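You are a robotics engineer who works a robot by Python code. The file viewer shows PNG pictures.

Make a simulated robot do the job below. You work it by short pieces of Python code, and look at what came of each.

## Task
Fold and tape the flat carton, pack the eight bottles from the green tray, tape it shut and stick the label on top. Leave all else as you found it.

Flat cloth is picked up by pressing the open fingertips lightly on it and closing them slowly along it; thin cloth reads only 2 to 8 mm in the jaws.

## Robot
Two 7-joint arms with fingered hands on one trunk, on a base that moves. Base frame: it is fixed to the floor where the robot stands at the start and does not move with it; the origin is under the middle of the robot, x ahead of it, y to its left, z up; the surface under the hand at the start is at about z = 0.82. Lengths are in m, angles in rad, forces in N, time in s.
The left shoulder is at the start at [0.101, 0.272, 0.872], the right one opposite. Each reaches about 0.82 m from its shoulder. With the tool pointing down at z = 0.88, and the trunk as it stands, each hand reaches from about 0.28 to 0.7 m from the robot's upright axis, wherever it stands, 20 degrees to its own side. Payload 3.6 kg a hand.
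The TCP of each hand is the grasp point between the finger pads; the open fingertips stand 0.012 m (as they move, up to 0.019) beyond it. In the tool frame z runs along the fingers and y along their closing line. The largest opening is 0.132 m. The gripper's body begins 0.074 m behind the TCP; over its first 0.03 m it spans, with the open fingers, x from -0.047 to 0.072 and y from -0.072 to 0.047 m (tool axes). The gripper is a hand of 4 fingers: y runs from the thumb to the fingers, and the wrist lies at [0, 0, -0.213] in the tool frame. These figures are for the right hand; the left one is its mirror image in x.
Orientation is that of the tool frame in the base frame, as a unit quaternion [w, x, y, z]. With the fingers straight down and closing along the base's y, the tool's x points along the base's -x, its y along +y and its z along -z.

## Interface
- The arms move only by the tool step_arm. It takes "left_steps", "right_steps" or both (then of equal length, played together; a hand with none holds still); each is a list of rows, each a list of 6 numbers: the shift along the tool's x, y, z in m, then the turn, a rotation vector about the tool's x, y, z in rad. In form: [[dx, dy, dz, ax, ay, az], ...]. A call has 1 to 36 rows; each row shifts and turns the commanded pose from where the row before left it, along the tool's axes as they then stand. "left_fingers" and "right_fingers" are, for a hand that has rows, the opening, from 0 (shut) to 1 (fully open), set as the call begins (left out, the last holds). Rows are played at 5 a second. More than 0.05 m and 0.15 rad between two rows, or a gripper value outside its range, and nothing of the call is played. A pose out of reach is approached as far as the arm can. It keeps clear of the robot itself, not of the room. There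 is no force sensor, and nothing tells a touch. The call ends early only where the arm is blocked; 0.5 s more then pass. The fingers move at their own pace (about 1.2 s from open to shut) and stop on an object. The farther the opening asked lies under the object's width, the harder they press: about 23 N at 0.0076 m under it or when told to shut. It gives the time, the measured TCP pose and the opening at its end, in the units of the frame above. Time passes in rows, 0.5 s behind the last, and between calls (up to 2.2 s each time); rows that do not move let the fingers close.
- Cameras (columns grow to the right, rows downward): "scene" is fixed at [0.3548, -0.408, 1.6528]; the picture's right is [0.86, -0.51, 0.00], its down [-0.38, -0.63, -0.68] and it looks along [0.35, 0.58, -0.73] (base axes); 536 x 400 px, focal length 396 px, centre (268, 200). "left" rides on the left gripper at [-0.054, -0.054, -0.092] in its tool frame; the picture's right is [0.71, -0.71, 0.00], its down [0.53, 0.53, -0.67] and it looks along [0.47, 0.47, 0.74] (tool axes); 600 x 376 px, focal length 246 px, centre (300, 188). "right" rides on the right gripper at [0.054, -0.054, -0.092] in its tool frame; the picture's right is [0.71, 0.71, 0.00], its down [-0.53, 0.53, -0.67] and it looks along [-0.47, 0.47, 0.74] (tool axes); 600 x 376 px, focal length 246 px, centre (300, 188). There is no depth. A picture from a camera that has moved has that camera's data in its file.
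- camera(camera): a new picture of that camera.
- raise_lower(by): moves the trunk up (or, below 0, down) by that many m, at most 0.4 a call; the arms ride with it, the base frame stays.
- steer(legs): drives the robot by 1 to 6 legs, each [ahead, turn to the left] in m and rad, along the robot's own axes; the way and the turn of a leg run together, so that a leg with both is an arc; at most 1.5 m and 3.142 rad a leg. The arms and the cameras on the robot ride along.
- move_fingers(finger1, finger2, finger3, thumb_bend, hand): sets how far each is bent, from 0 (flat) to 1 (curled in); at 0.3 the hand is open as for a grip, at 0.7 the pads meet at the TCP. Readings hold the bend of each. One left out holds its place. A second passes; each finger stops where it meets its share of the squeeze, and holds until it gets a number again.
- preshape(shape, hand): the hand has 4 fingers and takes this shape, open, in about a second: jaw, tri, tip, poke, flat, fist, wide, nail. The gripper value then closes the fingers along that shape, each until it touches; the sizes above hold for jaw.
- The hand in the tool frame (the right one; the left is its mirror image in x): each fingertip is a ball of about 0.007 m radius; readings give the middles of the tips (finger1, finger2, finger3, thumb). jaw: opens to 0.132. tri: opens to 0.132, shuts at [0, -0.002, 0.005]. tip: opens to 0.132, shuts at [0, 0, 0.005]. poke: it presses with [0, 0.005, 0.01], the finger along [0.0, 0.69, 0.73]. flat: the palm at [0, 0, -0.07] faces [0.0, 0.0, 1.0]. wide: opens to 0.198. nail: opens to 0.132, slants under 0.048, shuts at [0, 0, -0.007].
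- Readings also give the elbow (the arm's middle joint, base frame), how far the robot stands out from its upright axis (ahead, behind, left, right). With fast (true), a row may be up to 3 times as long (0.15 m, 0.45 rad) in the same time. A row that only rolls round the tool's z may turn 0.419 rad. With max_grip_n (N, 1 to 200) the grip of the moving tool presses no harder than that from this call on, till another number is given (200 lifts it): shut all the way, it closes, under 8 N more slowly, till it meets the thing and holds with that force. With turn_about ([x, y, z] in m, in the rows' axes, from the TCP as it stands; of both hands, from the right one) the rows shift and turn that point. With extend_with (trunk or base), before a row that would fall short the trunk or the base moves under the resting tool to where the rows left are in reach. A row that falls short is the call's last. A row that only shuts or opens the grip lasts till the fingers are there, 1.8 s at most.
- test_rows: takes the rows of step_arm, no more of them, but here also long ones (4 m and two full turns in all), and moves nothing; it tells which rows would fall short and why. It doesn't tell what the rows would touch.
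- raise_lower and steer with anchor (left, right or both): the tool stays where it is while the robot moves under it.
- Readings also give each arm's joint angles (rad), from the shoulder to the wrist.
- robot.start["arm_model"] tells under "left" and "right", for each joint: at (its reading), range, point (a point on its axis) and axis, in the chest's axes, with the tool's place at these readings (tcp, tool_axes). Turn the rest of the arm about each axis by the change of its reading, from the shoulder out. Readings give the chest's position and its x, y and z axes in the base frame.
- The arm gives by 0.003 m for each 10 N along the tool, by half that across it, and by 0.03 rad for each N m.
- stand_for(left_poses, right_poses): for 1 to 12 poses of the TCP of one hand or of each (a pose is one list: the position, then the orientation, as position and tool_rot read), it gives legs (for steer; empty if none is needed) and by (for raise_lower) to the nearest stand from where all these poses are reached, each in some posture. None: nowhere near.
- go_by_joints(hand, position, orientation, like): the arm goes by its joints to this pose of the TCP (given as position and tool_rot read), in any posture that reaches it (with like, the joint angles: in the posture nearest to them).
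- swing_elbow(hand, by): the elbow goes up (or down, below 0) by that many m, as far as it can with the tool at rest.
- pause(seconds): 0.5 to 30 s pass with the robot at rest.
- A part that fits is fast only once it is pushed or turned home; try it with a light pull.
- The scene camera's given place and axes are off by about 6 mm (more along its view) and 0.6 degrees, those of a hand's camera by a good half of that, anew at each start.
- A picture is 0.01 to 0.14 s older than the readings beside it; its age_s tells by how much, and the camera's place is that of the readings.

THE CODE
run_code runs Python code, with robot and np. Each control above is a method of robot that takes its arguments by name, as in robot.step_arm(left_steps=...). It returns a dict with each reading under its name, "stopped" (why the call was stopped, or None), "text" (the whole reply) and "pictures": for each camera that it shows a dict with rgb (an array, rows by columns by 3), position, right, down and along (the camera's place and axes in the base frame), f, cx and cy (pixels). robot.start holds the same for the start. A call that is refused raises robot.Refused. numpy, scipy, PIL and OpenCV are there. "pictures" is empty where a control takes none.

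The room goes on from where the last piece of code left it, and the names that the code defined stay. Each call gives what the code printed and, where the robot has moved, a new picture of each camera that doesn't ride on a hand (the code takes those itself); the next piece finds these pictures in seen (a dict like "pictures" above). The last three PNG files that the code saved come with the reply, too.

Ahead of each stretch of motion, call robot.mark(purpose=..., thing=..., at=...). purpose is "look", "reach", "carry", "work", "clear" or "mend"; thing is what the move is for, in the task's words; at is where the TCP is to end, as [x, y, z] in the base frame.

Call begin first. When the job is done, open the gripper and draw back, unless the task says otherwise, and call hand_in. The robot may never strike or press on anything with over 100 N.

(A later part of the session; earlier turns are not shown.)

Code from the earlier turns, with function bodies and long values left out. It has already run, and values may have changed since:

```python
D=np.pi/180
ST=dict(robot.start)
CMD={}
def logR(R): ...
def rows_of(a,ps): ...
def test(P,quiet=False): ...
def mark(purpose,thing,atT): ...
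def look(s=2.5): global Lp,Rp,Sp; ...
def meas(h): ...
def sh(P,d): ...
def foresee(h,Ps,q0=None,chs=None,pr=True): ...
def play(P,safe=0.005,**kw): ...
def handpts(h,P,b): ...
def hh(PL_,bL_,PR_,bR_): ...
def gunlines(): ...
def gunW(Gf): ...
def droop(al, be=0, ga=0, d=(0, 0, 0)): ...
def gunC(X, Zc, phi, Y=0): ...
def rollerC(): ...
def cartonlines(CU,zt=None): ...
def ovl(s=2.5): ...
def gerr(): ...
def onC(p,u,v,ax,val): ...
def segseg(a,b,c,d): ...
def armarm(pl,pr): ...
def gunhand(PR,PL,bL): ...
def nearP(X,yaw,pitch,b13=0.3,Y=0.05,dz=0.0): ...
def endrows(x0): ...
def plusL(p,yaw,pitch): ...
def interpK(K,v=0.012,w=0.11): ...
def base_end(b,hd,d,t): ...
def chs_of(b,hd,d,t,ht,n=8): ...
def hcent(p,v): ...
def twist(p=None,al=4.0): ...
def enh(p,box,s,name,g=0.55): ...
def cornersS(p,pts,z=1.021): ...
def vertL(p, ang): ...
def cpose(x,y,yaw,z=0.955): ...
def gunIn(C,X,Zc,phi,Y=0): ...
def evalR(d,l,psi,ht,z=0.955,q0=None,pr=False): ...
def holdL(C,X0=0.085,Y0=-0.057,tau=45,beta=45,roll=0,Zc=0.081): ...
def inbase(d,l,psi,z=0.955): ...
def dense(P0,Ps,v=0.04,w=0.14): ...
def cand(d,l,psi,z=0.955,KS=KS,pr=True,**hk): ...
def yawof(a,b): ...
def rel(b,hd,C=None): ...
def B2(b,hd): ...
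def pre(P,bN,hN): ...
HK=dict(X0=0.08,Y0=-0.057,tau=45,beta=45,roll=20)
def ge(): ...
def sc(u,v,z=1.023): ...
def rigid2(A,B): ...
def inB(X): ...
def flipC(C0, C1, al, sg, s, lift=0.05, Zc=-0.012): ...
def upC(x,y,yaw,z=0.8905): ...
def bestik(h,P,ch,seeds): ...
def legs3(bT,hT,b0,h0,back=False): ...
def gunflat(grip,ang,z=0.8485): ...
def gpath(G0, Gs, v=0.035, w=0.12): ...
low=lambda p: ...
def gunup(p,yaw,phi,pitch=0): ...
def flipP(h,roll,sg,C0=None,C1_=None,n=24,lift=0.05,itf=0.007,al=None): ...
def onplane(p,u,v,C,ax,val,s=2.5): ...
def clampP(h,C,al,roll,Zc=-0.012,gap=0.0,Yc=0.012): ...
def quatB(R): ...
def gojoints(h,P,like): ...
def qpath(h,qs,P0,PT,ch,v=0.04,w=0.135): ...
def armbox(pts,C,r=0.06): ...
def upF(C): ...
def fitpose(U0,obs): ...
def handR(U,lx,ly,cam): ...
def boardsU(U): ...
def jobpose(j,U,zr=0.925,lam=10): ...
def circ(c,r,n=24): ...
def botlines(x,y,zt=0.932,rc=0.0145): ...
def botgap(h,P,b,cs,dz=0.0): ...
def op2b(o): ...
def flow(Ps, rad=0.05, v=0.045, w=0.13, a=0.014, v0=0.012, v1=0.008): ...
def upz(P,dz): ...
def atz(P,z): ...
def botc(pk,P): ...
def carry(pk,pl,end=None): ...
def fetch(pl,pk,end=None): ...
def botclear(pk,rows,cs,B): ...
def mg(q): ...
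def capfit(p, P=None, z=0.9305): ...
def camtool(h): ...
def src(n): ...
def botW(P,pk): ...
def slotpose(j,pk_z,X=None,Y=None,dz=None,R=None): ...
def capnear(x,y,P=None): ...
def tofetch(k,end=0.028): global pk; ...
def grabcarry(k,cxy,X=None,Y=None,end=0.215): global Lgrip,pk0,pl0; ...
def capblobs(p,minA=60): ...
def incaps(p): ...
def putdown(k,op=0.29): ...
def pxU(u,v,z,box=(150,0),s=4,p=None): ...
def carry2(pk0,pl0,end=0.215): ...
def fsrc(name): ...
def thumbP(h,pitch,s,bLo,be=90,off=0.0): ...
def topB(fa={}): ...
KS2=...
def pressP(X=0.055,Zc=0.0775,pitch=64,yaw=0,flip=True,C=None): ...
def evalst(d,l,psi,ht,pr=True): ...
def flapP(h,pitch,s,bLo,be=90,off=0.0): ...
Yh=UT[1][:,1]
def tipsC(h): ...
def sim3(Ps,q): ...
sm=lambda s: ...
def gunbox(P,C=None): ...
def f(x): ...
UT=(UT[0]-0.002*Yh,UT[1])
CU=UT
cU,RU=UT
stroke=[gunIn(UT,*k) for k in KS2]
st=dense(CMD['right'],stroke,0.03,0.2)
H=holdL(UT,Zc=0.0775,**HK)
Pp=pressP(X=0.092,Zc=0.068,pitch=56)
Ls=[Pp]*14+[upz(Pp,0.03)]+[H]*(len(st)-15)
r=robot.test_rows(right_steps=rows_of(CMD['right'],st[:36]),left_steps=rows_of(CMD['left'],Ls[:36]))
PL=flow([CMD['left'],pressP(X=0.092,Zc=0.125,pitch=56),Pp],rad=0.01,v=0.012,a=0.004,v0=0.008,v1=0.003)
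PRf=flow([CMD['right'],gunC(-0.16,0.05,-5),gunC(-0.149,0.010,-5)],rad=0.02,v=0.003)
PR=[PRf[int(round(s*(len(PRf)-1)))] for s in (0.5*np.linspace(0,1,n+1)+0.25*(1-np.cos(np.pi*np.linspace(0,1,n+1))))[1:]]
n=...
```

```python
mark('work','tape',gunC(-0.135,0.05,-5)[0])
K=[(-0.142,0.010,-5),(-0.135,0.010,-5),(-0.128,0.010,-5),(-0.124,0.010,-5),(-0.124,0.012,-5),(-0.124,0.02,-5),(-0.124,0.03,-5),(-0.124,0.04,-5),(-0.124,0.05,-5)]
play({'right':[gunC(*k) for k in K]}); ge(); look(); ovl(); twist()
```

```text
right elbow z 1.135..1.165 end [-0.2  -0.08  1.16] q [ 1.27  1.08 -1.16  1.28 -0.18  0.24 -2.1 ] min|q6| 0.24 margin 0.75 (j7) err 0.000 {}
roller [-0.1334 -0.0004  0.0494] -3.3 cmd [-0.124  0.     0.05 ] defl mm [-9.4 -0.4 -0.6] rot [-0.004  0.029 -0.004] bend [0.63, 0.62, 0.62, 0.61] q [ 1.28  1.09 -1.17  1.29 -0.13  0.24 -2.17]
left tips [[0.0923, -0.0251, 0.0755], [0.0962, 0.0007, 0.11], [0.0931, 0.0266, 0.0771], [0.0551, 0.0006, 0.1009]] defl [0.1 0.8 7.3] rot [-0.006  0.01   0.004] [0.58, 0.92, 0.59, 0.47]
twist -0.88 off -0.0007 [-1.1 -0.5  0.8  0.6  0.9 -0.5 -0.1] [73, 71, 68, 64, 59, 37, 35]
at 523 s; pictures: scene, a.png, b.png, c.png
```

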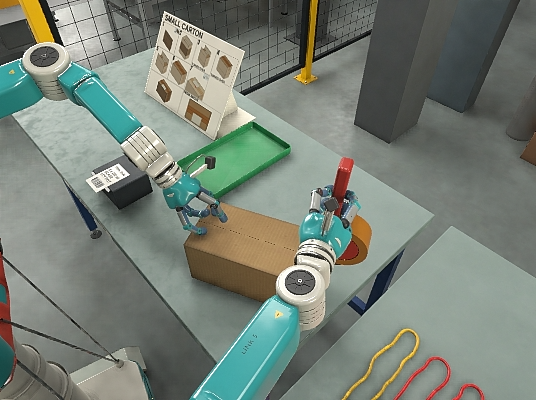

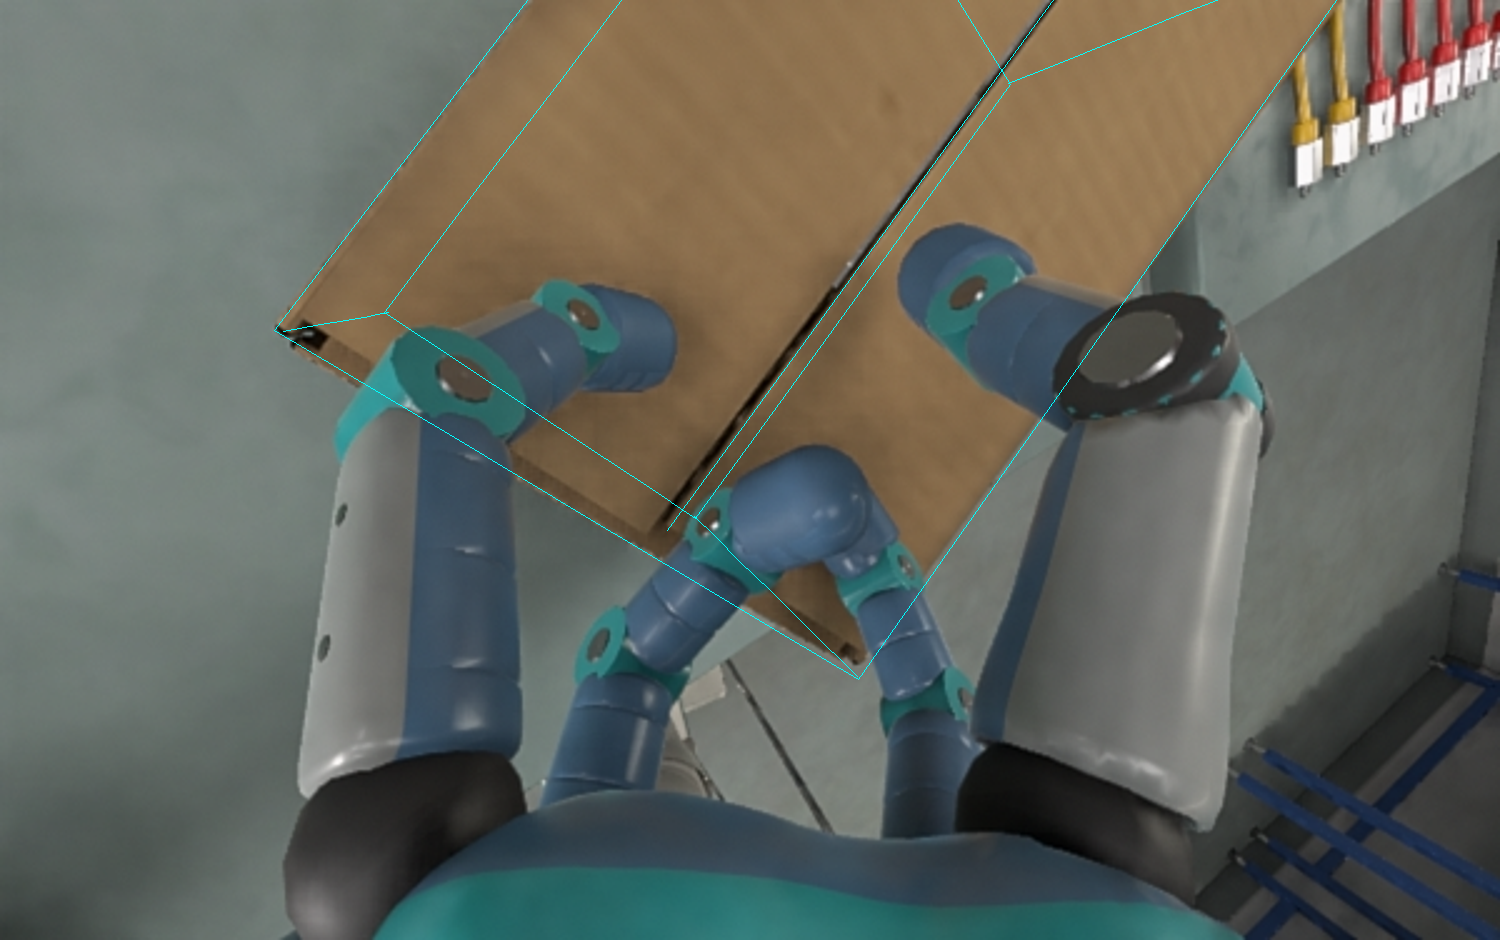

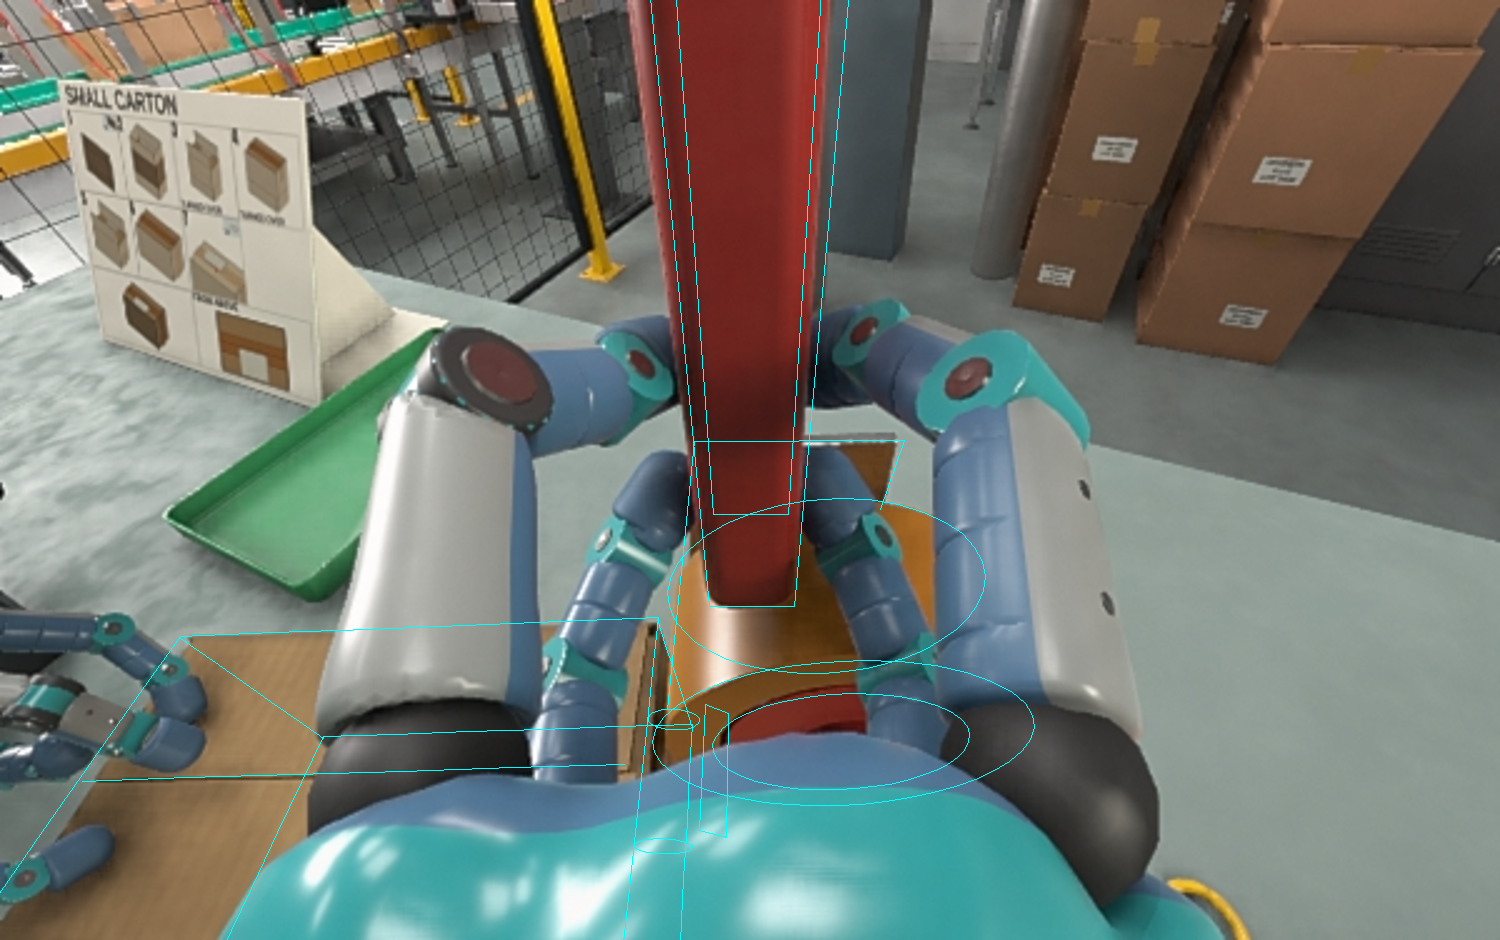

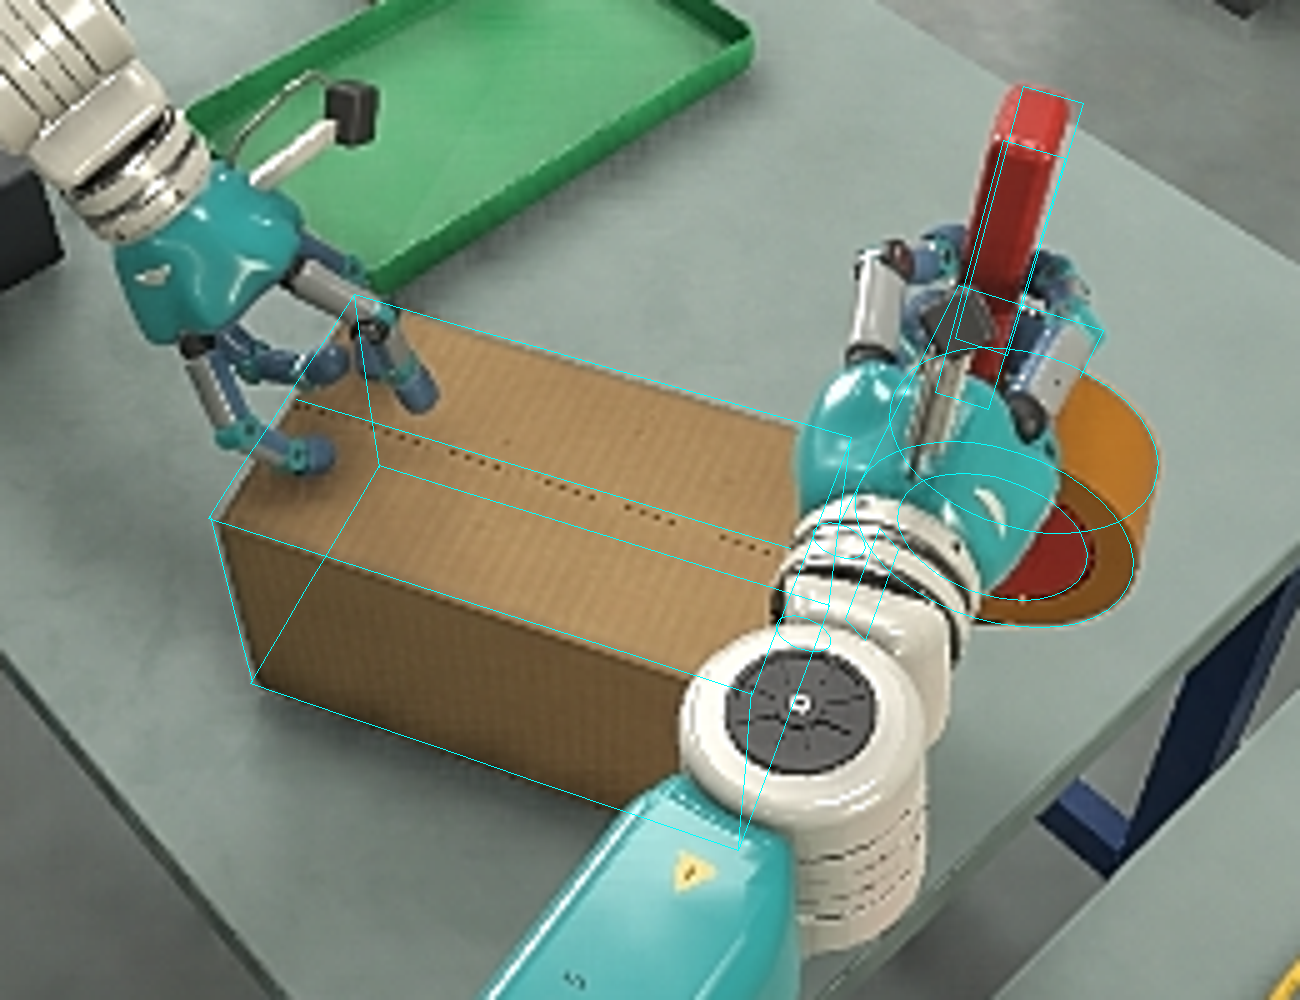

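```python
K=[(-0.125,0.057,-5),(-0.126,0.064,-5),(-0.1265,0.070,-5),(-0.126,0.075,-5),(-0.123,0.0785,-5),(-0.118,0.080,-4),(-0.110,0.0795,-3),(-0.10,0.079,-2)]
K+=interpK([(-0.10,0.079,-2),(-0.05,0.0785,3)],v=0.013)
PR=[gunC(*k) for k in K]; Lm=meas('left'); bL=ST['left_bend']
print(fsrc('handpts'))
print([gunhand(p,Lm,bL) for p in PR[-3:]])
print([ (k,gunhand(gunC(*k),Lm,bL)) for k in [(-0.03,0.079,0),(-0.03,0.079,5),(0,0.079,0),(0,0.079,5),(0,0.079,9),(0.02,0.079,0),(0.02,0.079,5),(0.02,0.079,9)]])
mark('work','tape',PR[-1][0])
play({'right':PR}); ge(); look(); ovl(); twist()
```

```text
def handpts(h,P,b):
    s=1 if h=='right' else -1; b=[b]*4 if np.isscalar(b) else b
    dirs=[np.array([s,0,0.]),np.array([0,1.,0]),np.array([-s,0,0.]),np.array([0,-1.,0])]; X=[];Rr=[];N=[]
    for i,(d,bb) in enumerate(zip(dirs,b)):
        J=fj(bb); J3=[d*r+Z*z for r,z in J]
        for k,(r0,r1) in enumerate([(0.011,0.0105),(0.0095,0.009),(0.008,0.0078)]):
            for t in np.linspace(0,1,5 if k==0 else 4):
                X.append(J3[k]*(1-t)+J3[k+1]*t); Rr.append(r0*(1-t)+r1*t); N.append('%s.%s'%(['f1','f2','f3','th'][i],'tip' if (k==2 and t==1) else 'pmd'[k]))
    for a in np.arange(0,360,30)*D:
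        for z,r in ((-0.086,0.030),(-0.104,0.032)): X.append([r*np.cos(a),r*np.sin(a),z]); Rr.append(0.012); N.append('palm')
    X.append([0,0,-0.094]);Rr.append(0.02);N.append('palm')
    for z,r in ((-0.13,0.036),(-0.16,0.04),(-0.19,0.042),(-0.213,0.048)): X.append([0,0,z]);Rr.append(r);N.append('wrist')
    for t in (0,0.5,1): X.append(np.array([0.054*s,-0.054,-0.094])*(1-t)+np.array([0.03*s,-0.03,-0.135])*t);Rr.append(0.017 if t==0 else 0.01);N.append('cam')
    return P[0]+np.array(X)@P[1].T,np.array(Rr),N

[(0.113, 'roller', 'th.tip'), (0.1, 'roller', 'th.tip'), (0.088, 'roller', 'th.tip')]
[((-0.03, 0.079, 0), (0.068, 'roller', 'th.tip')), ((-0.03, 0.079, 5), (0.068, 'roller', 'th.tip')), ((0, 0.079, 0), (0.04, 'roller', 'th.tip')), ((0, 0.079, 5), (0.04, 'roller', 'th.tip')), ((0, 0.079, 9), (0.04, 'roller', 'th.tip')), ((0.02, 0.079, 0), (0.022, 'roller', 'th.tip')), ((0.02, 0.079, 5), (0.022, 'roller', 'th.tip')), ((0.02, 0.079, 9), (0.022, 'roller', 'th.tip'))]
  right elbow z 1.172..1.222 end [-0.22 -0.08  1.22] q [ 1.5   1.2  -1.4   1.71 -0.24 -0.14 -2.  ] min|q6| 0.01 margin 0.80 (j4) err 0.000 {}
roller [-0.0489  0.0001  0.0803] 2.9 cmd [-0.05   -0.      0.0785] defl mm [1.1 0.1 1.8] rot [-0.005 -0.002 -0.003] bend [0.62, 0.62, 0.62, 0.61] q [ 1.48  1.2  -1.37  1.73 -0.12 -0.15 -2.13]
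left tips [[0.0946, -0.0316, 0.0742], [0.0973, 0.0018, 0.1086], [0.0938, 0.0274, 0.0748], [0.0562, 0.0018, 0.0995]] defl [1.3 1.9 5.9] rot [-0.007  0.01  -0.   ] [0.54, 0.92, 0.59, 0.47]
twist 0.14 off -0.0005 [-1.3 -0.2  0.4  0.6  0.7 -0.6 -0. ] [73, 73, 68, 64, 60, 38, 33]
at 526 s; pictures: scene, a.png, b.png, c.png
```

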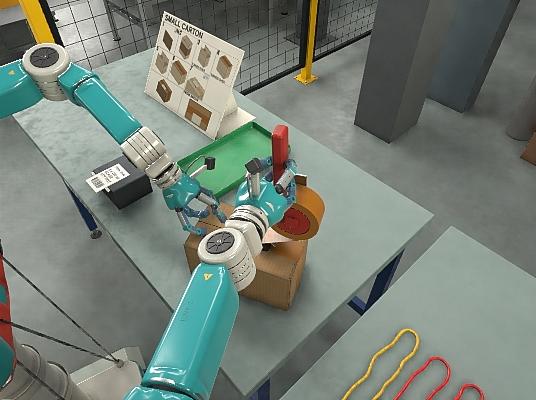

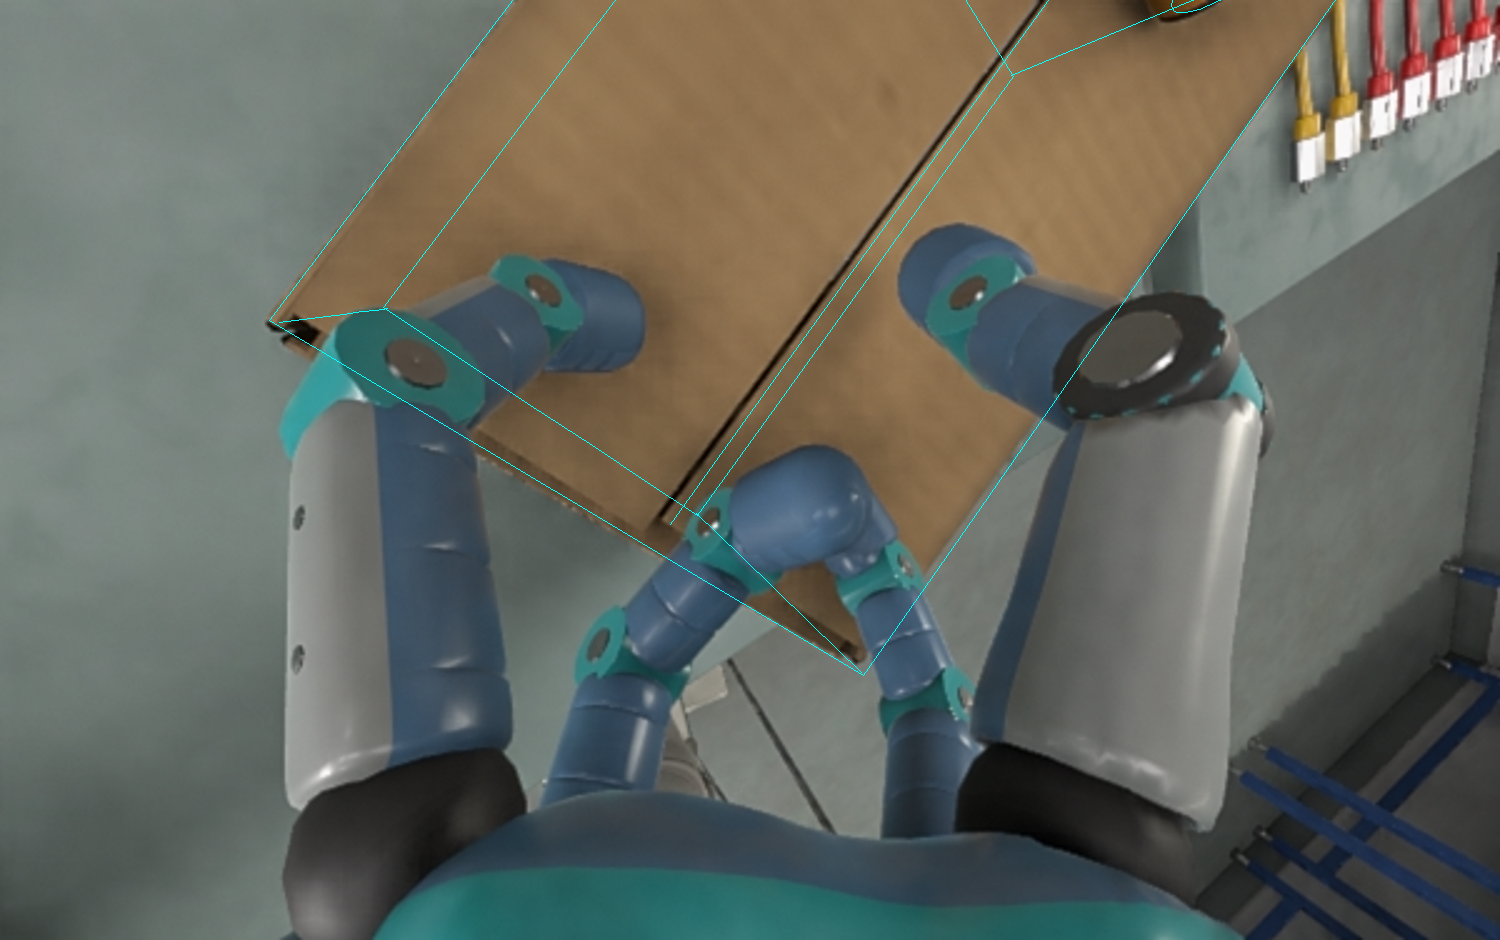

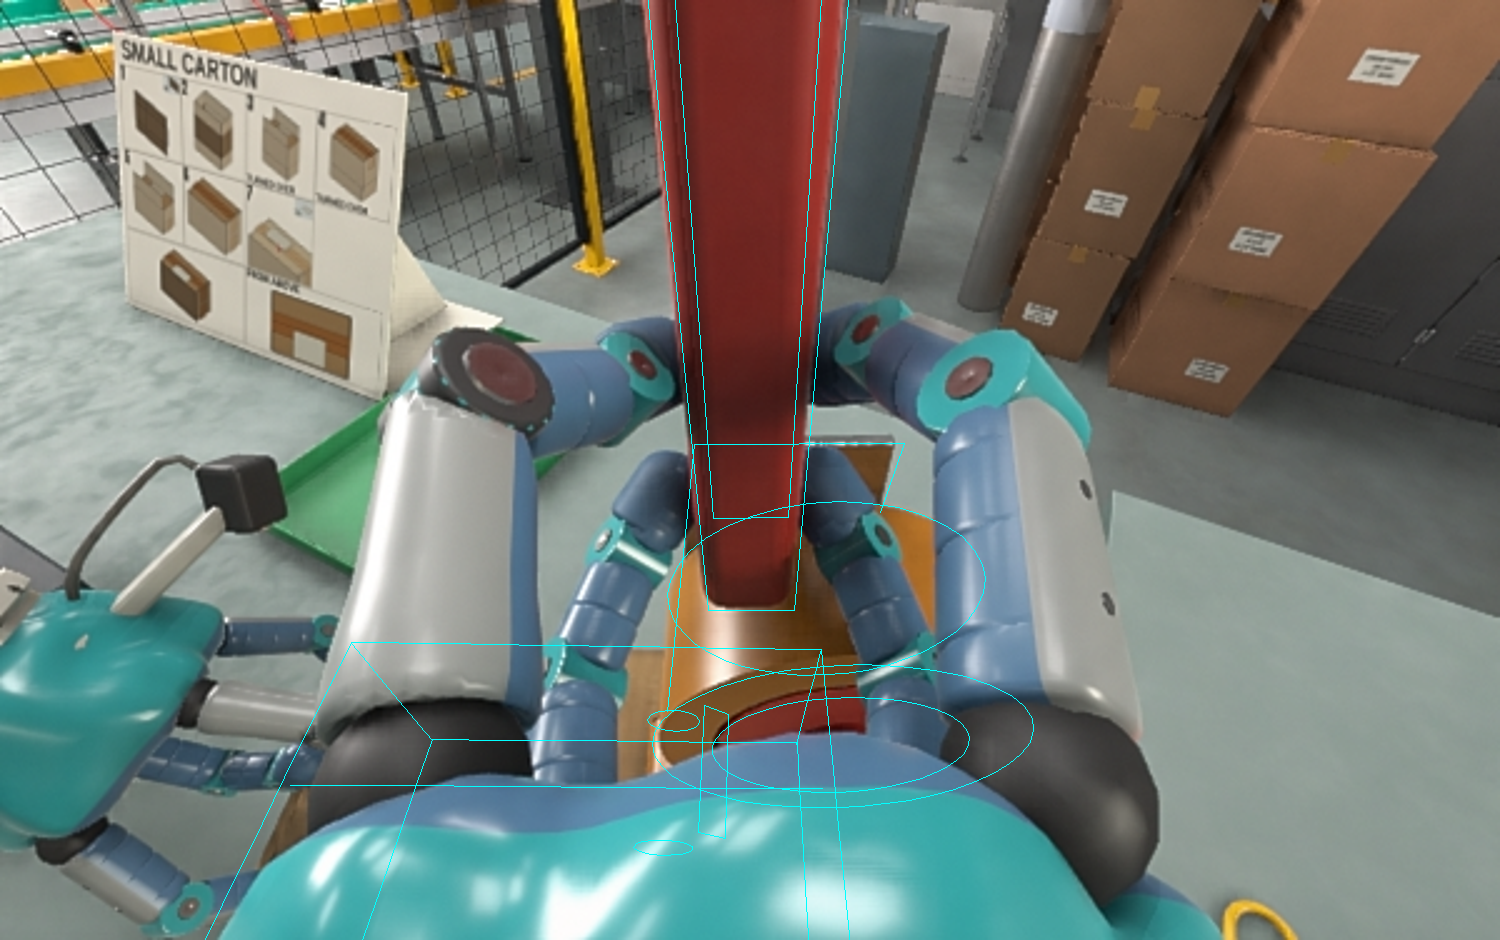

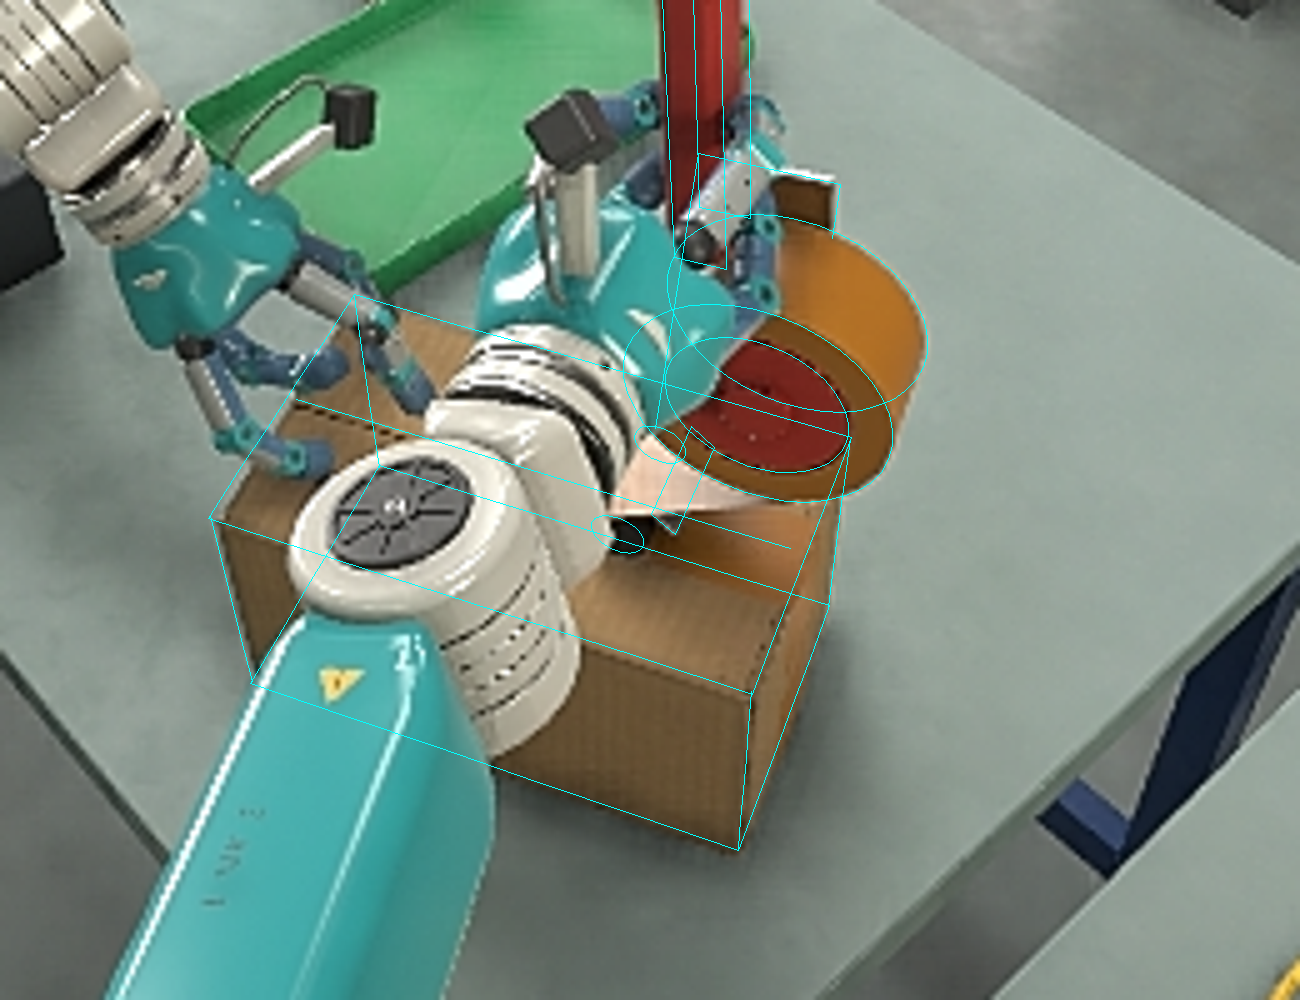

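```python
H=holdL(CU,Zc=0.0765,**HK)
print('rot between',np.round(logR(H[1]@CMD['left'][1].T)@RU/D,1))
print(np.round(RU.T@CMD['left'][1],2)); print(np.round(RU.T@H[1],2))
L0=CMD['left']
L1=sh(L0,RU@np.array([0.008,-0.004,0.035]))
Hup=holdL(CU,Zc=0.105,**HK)
PL=flow([L0,L1,Hup,H],rad=0.02,v=0.03,w=0.11,v0=0.008,v1=0.006)
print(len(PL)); foresee('left',PL)
G=gunC(0.012,0.078,11)
for p in PL:
    X,Rr,N=handpts('left',p,0.7); Xc=(X-cU)@RU
    X2,Rr2,N2=handpts('left',p,[0.54,0.92,0.59,0.47]); Xc2=(X2-cU)@RU
    print(np.round((p[0]-cU)@RU,3),gunhand(G,p,0.7),gunhand(G,p,[0.54,0.92,0.59,0.47]),np.round((Xc[:,2]-Rr).min(),4),np.round((Xc2[:,2]-Rr2).min(),4))
print(fsrc('hh'))
print(test({'left':PL}))
```

```text
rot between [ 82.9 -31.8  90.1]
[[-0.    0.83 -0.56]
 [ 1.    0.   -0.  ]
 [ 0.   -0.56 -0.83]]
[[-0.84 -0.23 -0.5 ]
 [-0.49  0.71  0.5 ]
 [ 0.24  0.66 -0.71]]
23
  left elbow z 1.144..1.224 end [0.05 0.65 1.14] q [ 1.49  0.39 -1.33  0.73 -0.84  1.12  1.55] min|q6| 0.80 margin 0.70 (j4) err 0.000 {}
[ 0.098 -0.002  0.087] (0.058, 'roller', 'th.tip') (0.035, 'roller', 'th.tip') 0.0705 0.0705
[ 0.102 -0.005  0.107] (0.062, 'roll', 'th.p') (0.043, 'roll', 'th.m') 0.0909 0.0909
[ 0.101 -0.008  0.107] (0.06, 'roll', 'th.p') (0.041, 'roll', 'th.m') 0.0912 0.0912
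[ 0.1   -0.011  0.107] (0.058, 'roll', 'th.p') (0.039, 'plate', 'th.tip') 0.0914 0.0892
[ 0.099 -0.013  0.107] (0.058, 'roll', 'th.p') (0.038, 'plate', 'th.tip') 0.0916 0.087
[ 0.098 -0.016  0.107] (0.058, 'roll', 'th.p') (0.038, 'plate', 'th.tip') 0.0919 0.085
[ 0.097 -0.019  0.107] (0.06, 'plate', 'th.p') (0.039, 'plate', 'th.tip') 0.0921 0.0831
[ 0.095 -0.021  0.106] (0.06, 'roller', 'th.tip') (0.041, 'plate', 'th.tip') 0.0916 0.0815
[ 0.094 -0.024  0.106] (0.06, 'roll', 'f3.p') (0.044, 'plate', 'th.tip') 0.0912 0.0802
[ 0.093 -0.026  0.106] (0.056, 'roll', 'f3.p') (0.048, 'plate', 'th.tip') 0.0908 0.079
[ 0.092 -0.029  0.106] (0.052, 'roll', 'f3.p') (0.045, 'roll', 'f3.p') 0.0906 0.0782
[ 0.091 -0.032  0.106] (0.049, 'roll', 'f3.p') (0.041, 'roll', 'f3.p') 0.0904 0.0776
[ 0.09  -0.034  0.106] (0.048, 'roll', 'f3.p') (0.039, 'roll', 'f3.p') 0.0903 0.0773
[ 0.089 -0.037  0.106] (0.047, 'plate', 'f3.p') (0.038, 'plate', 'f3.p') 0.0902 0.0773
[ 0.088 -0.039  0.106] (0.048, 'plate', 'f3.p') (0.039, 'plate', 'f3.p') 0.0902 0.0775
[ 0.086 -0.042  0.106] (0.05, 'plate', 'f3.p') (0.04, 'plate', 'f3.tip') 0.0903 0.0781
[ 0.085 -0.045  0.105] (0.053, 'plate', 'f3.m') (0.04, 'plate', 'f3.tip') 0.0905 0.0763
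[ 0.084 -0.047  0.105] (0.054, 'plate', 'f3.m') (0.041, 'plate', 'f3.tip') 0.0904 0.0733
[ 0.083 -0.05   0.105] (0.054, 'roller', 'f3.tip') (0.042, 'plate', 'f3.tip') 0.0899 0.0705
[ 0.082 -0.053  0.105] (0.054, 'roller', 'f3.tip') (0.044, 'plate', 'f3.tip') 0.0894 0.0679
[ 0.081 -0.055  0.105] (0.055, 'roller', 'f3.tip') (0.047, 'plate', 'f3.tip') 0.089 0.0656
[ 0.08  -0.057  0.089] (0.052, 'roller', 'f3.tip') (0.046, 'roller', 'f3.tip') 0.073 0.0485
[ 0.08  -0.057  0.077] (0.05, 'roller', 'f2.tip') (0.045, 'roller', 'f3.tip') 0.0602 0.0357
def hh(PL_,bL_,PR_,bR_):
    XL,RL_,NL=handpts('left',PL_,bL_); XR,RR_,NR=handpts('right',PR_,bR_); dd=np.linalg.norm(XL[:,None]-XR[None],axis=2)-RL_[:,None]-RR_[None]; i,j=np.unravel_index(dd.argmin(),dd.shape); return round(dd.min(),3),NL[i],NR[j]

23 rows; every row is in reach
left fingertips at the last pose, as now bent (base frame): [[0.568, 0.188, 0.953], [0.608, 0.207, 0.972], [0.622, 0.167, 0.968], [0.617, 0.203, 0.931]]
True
at 526 s; pictures: scene
```

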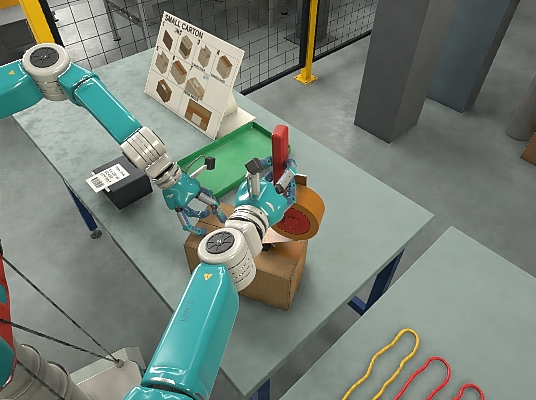

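```python
K=interpK([(-0.05,0.0785,3),(0.0,0.0775,9),(0.012,0.077,11)],v=0.012)
PR=[gunC(*k) for k in K]
La=flow([L0,sh(L0,RU@np.array([0.008,-0.003,0.032]))],v=0.02,v0=0.008,v1=0.012)
mark('work','tape',PR[-1][0])
play({'right':PR+[PR[-1]]*len(La),'left':[L0]*len(PR)+La})
PL=flow([CMD['left'],holdL(CU,Zc=0.103,**HK),H],rad=0.02,v=0.03,w=0.125,v0=0.02,v1=0.005)
mark('reach','carton',H[0])
play({'left':PL},left_fingers=0)
ge(); look(); ovl(); twist()
```

```text
right elbow z 1.222..1.246 end [-0.2  -0.07  1.25] q [ 1.64  1.16 -1.53  1.98 -0.09 -0.47 -2.2 ] min|q6| 0.19 margin 0.53 (j4) err 0.000 {}
  left elbow z 1.204..1.222 end [0.05 0.7  1.22] q [ 1.7   0.59 -1.52  1.56 -1.69  0.84  0.54] min|q6| 0.78 margin 0.94 (j2) err 0.000 {}
  left elbow z 1.144..1.223 end [0.05 0.66 1.14] q [ 1.49  0.38 -1.32  0.74 -0.84  1.12  1.55] min|q6| 0.85 margin 0.70 (j4) err 0.000 {}
roller [ 0.0102 -0.0008  0.0793] 11.3 cmd [0.012 0.    0.077] defl mm [-1.8 -0.8  2.3] rot [-0.006  0.005 -0.002] bend [0.62, 0.62, 0.62, 0.61] q [ 1.62  1.16 -1.49  1.99 -0.07 -0.47 -2.25]
left tips [[0.0829, -0.0492, 0.0744], [0.0776, -0.05, 0.0789], [0.0725, -0.0553, 0.0762], [0.0796, -0.056, 0.0732]] defl [1.  2.  3.3] rot [0.002 0.004 0.003] [0.7, 0.71, 0.69, 0.72]
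twist -0.60 off -0.0002 [-0.5 -0.1 -0.1  0.9  0.4  0.2 -0.6] [76, 74, 69, 64, 58, 37, 31]
at 532 s; pictures: scene, a.png, b.png, c.png
```

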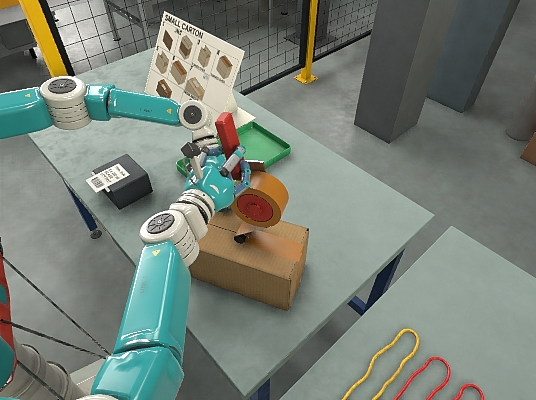

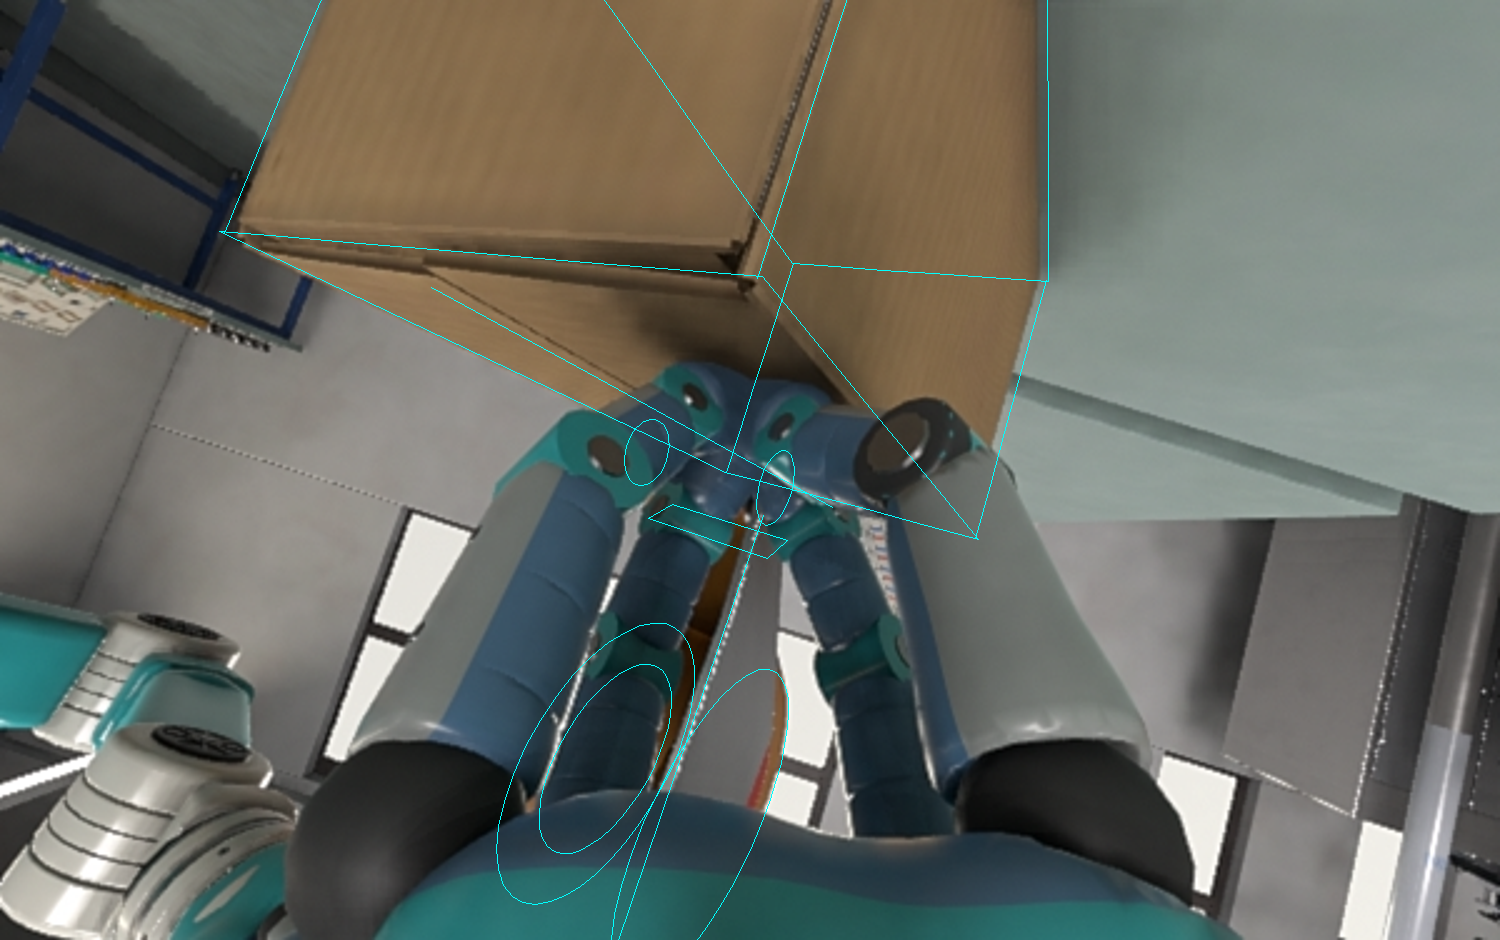

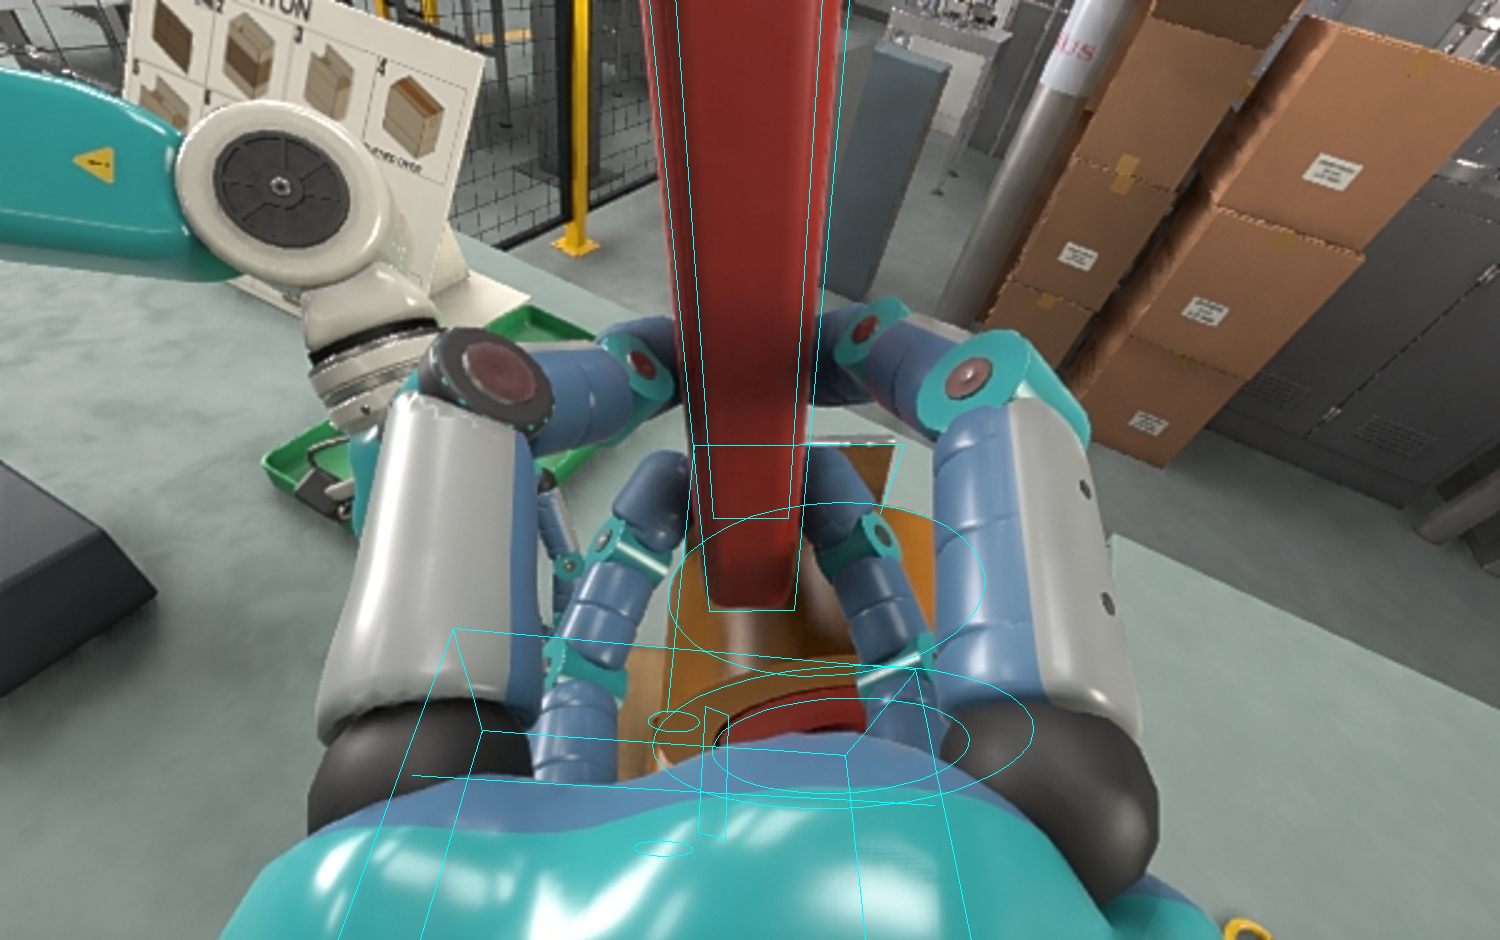

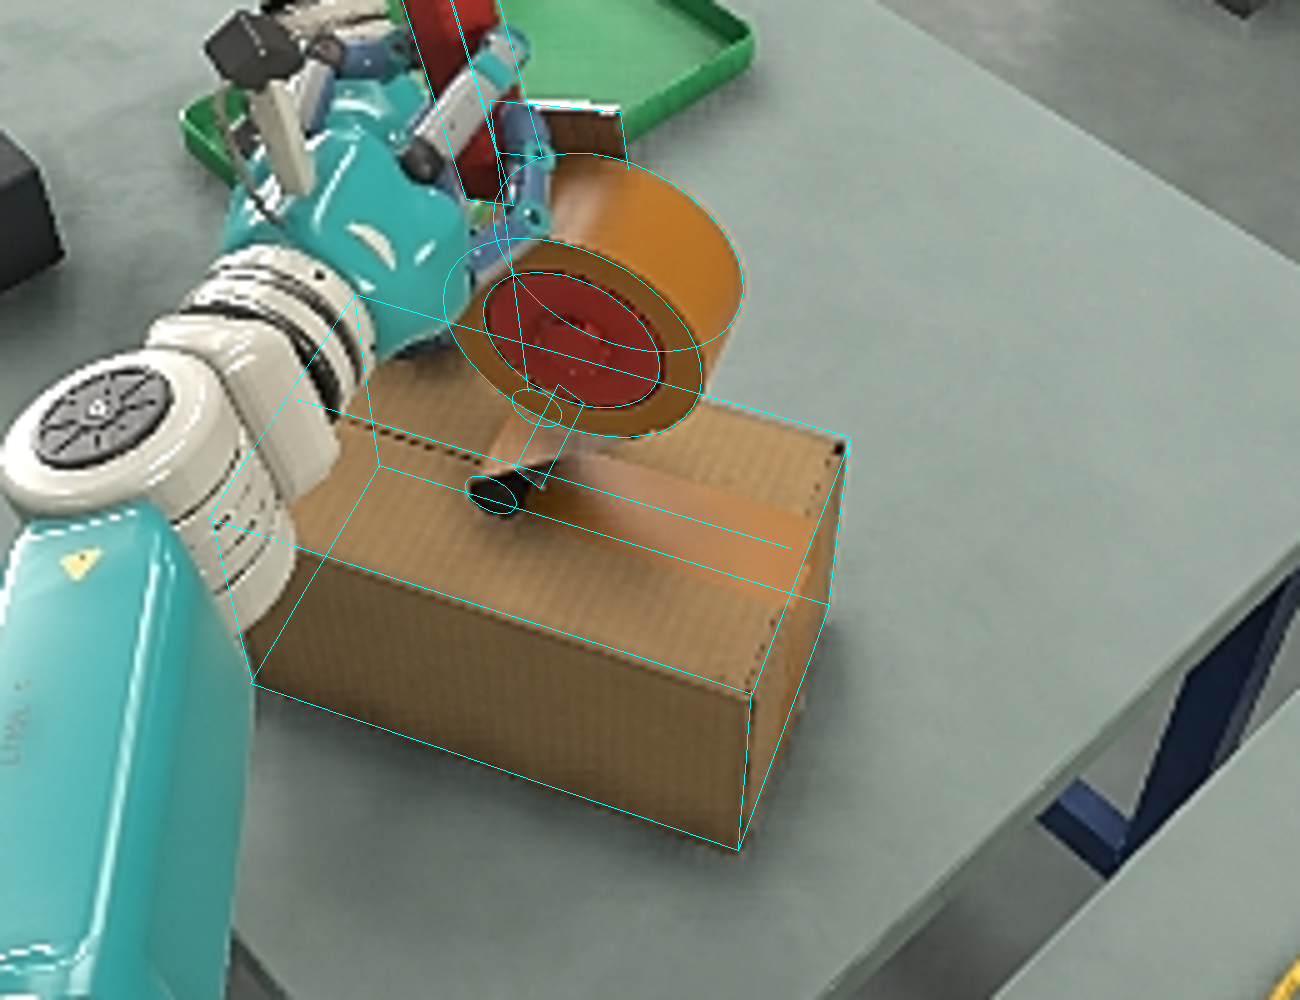

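```python
K=interpK([(0.012,0.077,11),(0.04,0.078,20),(0.08,0.078,37),(0.112,0.0775,52)],v=0.012,w=0.09)
PR=[gunC(*k) for k in K]; Lm=meas('left'); print([gunhand(p,Lm,0.7) for p in PR]); print([hh(Lm,0.7,p,0.62) for p in PR[::2]])
HL=sh(CMD['left'],RU@np.array([0,-0.0005,-0.002]))
print(test({'right':PR,'left':[HL]*len(PR)}))
o,cl=foresee('right',PR)
print(fsrc('armarm'))
```

```text
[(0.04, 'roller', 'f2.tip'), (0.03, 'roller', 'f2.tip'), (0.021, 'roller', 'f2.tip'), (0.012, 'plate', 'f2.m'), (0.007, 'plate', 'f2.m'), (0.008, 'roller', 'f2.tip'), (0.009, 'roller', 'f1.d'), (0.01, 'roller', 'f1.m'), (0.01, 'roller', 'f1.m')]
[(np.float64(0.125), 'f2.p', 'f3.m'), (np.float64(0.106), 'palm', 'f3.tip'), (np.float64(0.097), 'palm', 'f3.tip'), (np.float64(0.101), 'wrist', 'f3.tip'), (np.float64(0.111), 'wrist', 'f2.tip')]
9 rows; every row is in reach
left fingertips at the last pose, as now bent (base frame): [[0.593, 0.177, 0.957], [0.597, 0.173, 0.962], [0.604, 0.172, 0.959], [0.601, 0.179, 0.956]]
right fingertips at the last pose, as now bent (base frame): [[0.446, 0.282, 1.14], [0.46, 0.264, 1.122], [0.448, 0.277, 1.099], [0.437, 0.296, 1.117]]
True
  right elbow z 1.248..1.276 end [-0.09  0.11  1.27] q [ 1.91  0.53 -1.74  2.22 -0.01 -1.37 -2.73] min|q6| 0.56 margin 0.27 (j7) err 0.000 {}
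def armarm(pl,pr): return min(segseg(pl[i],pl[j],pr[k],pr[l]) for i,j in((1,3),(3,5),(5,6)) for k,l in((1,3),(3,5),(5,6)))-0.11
at 532 s; pictures: scene
```

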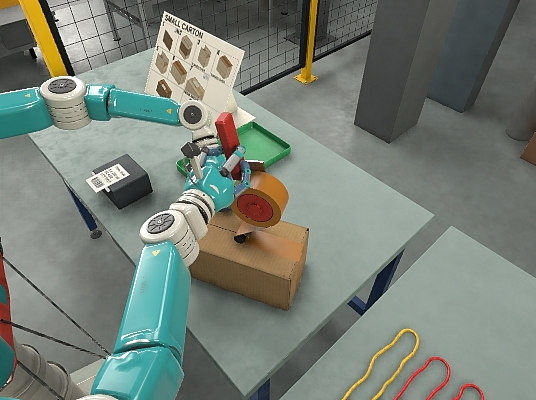

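```python
mark('work','tape',PR[-1][0])
play({'right':PR,'left':[HL]*len(PR)}); ge(); look(); ovl(); twist()
```

```text
right elbow z 1.248..1.276 end [-0.09  0.11  1.27] q [ 1.91  0.53 -1.74  2.22 -0.01 -1.37 -2.73] min|q6| 0.56 margin 0.27 (j7) err 0.000 {}
  left elbow z 1.144..1.144 end [0.05 0.65 1.14] q [ 1.5   0.38 -1.34  0.71 -0.82  1.13  1.54] min|q6| 1.13 margin 0.68 (j4) err 0.000 {}
roller [ 0.1101 -0.0009  0.0778] 52.1 cmd [ 0.112  -0.      0.0775] defl mm [-1.9 -0.9  0.3] rot [-0.     0.002 -0.001] bend [0.62, 0.62, 0.62, 0.61] q [ 1.93  0.52 -1.77  2.22 -0.02 -1.37 -2.7 ]
left tips [[0.0823, -0.0497, 0.0744], [0.0771, -0.0505, 0.0789], [0.0719, -0.0558, 0.0762], [0.079, -0.0565, 0.0731]] defl [0.4 2.  5.3] rot [0.004 0.005 0.004] [0.7, 0.71, 0.69, 0.72]
twist -0.70 off -0.0010 [-1.4 -2.   5.2  4.3  0.4 -1.2  0.1] [72, 67, 56, 51, 54, 35, 31]
at 535 s; pictures: scene, a.png, b.png, c.png
```

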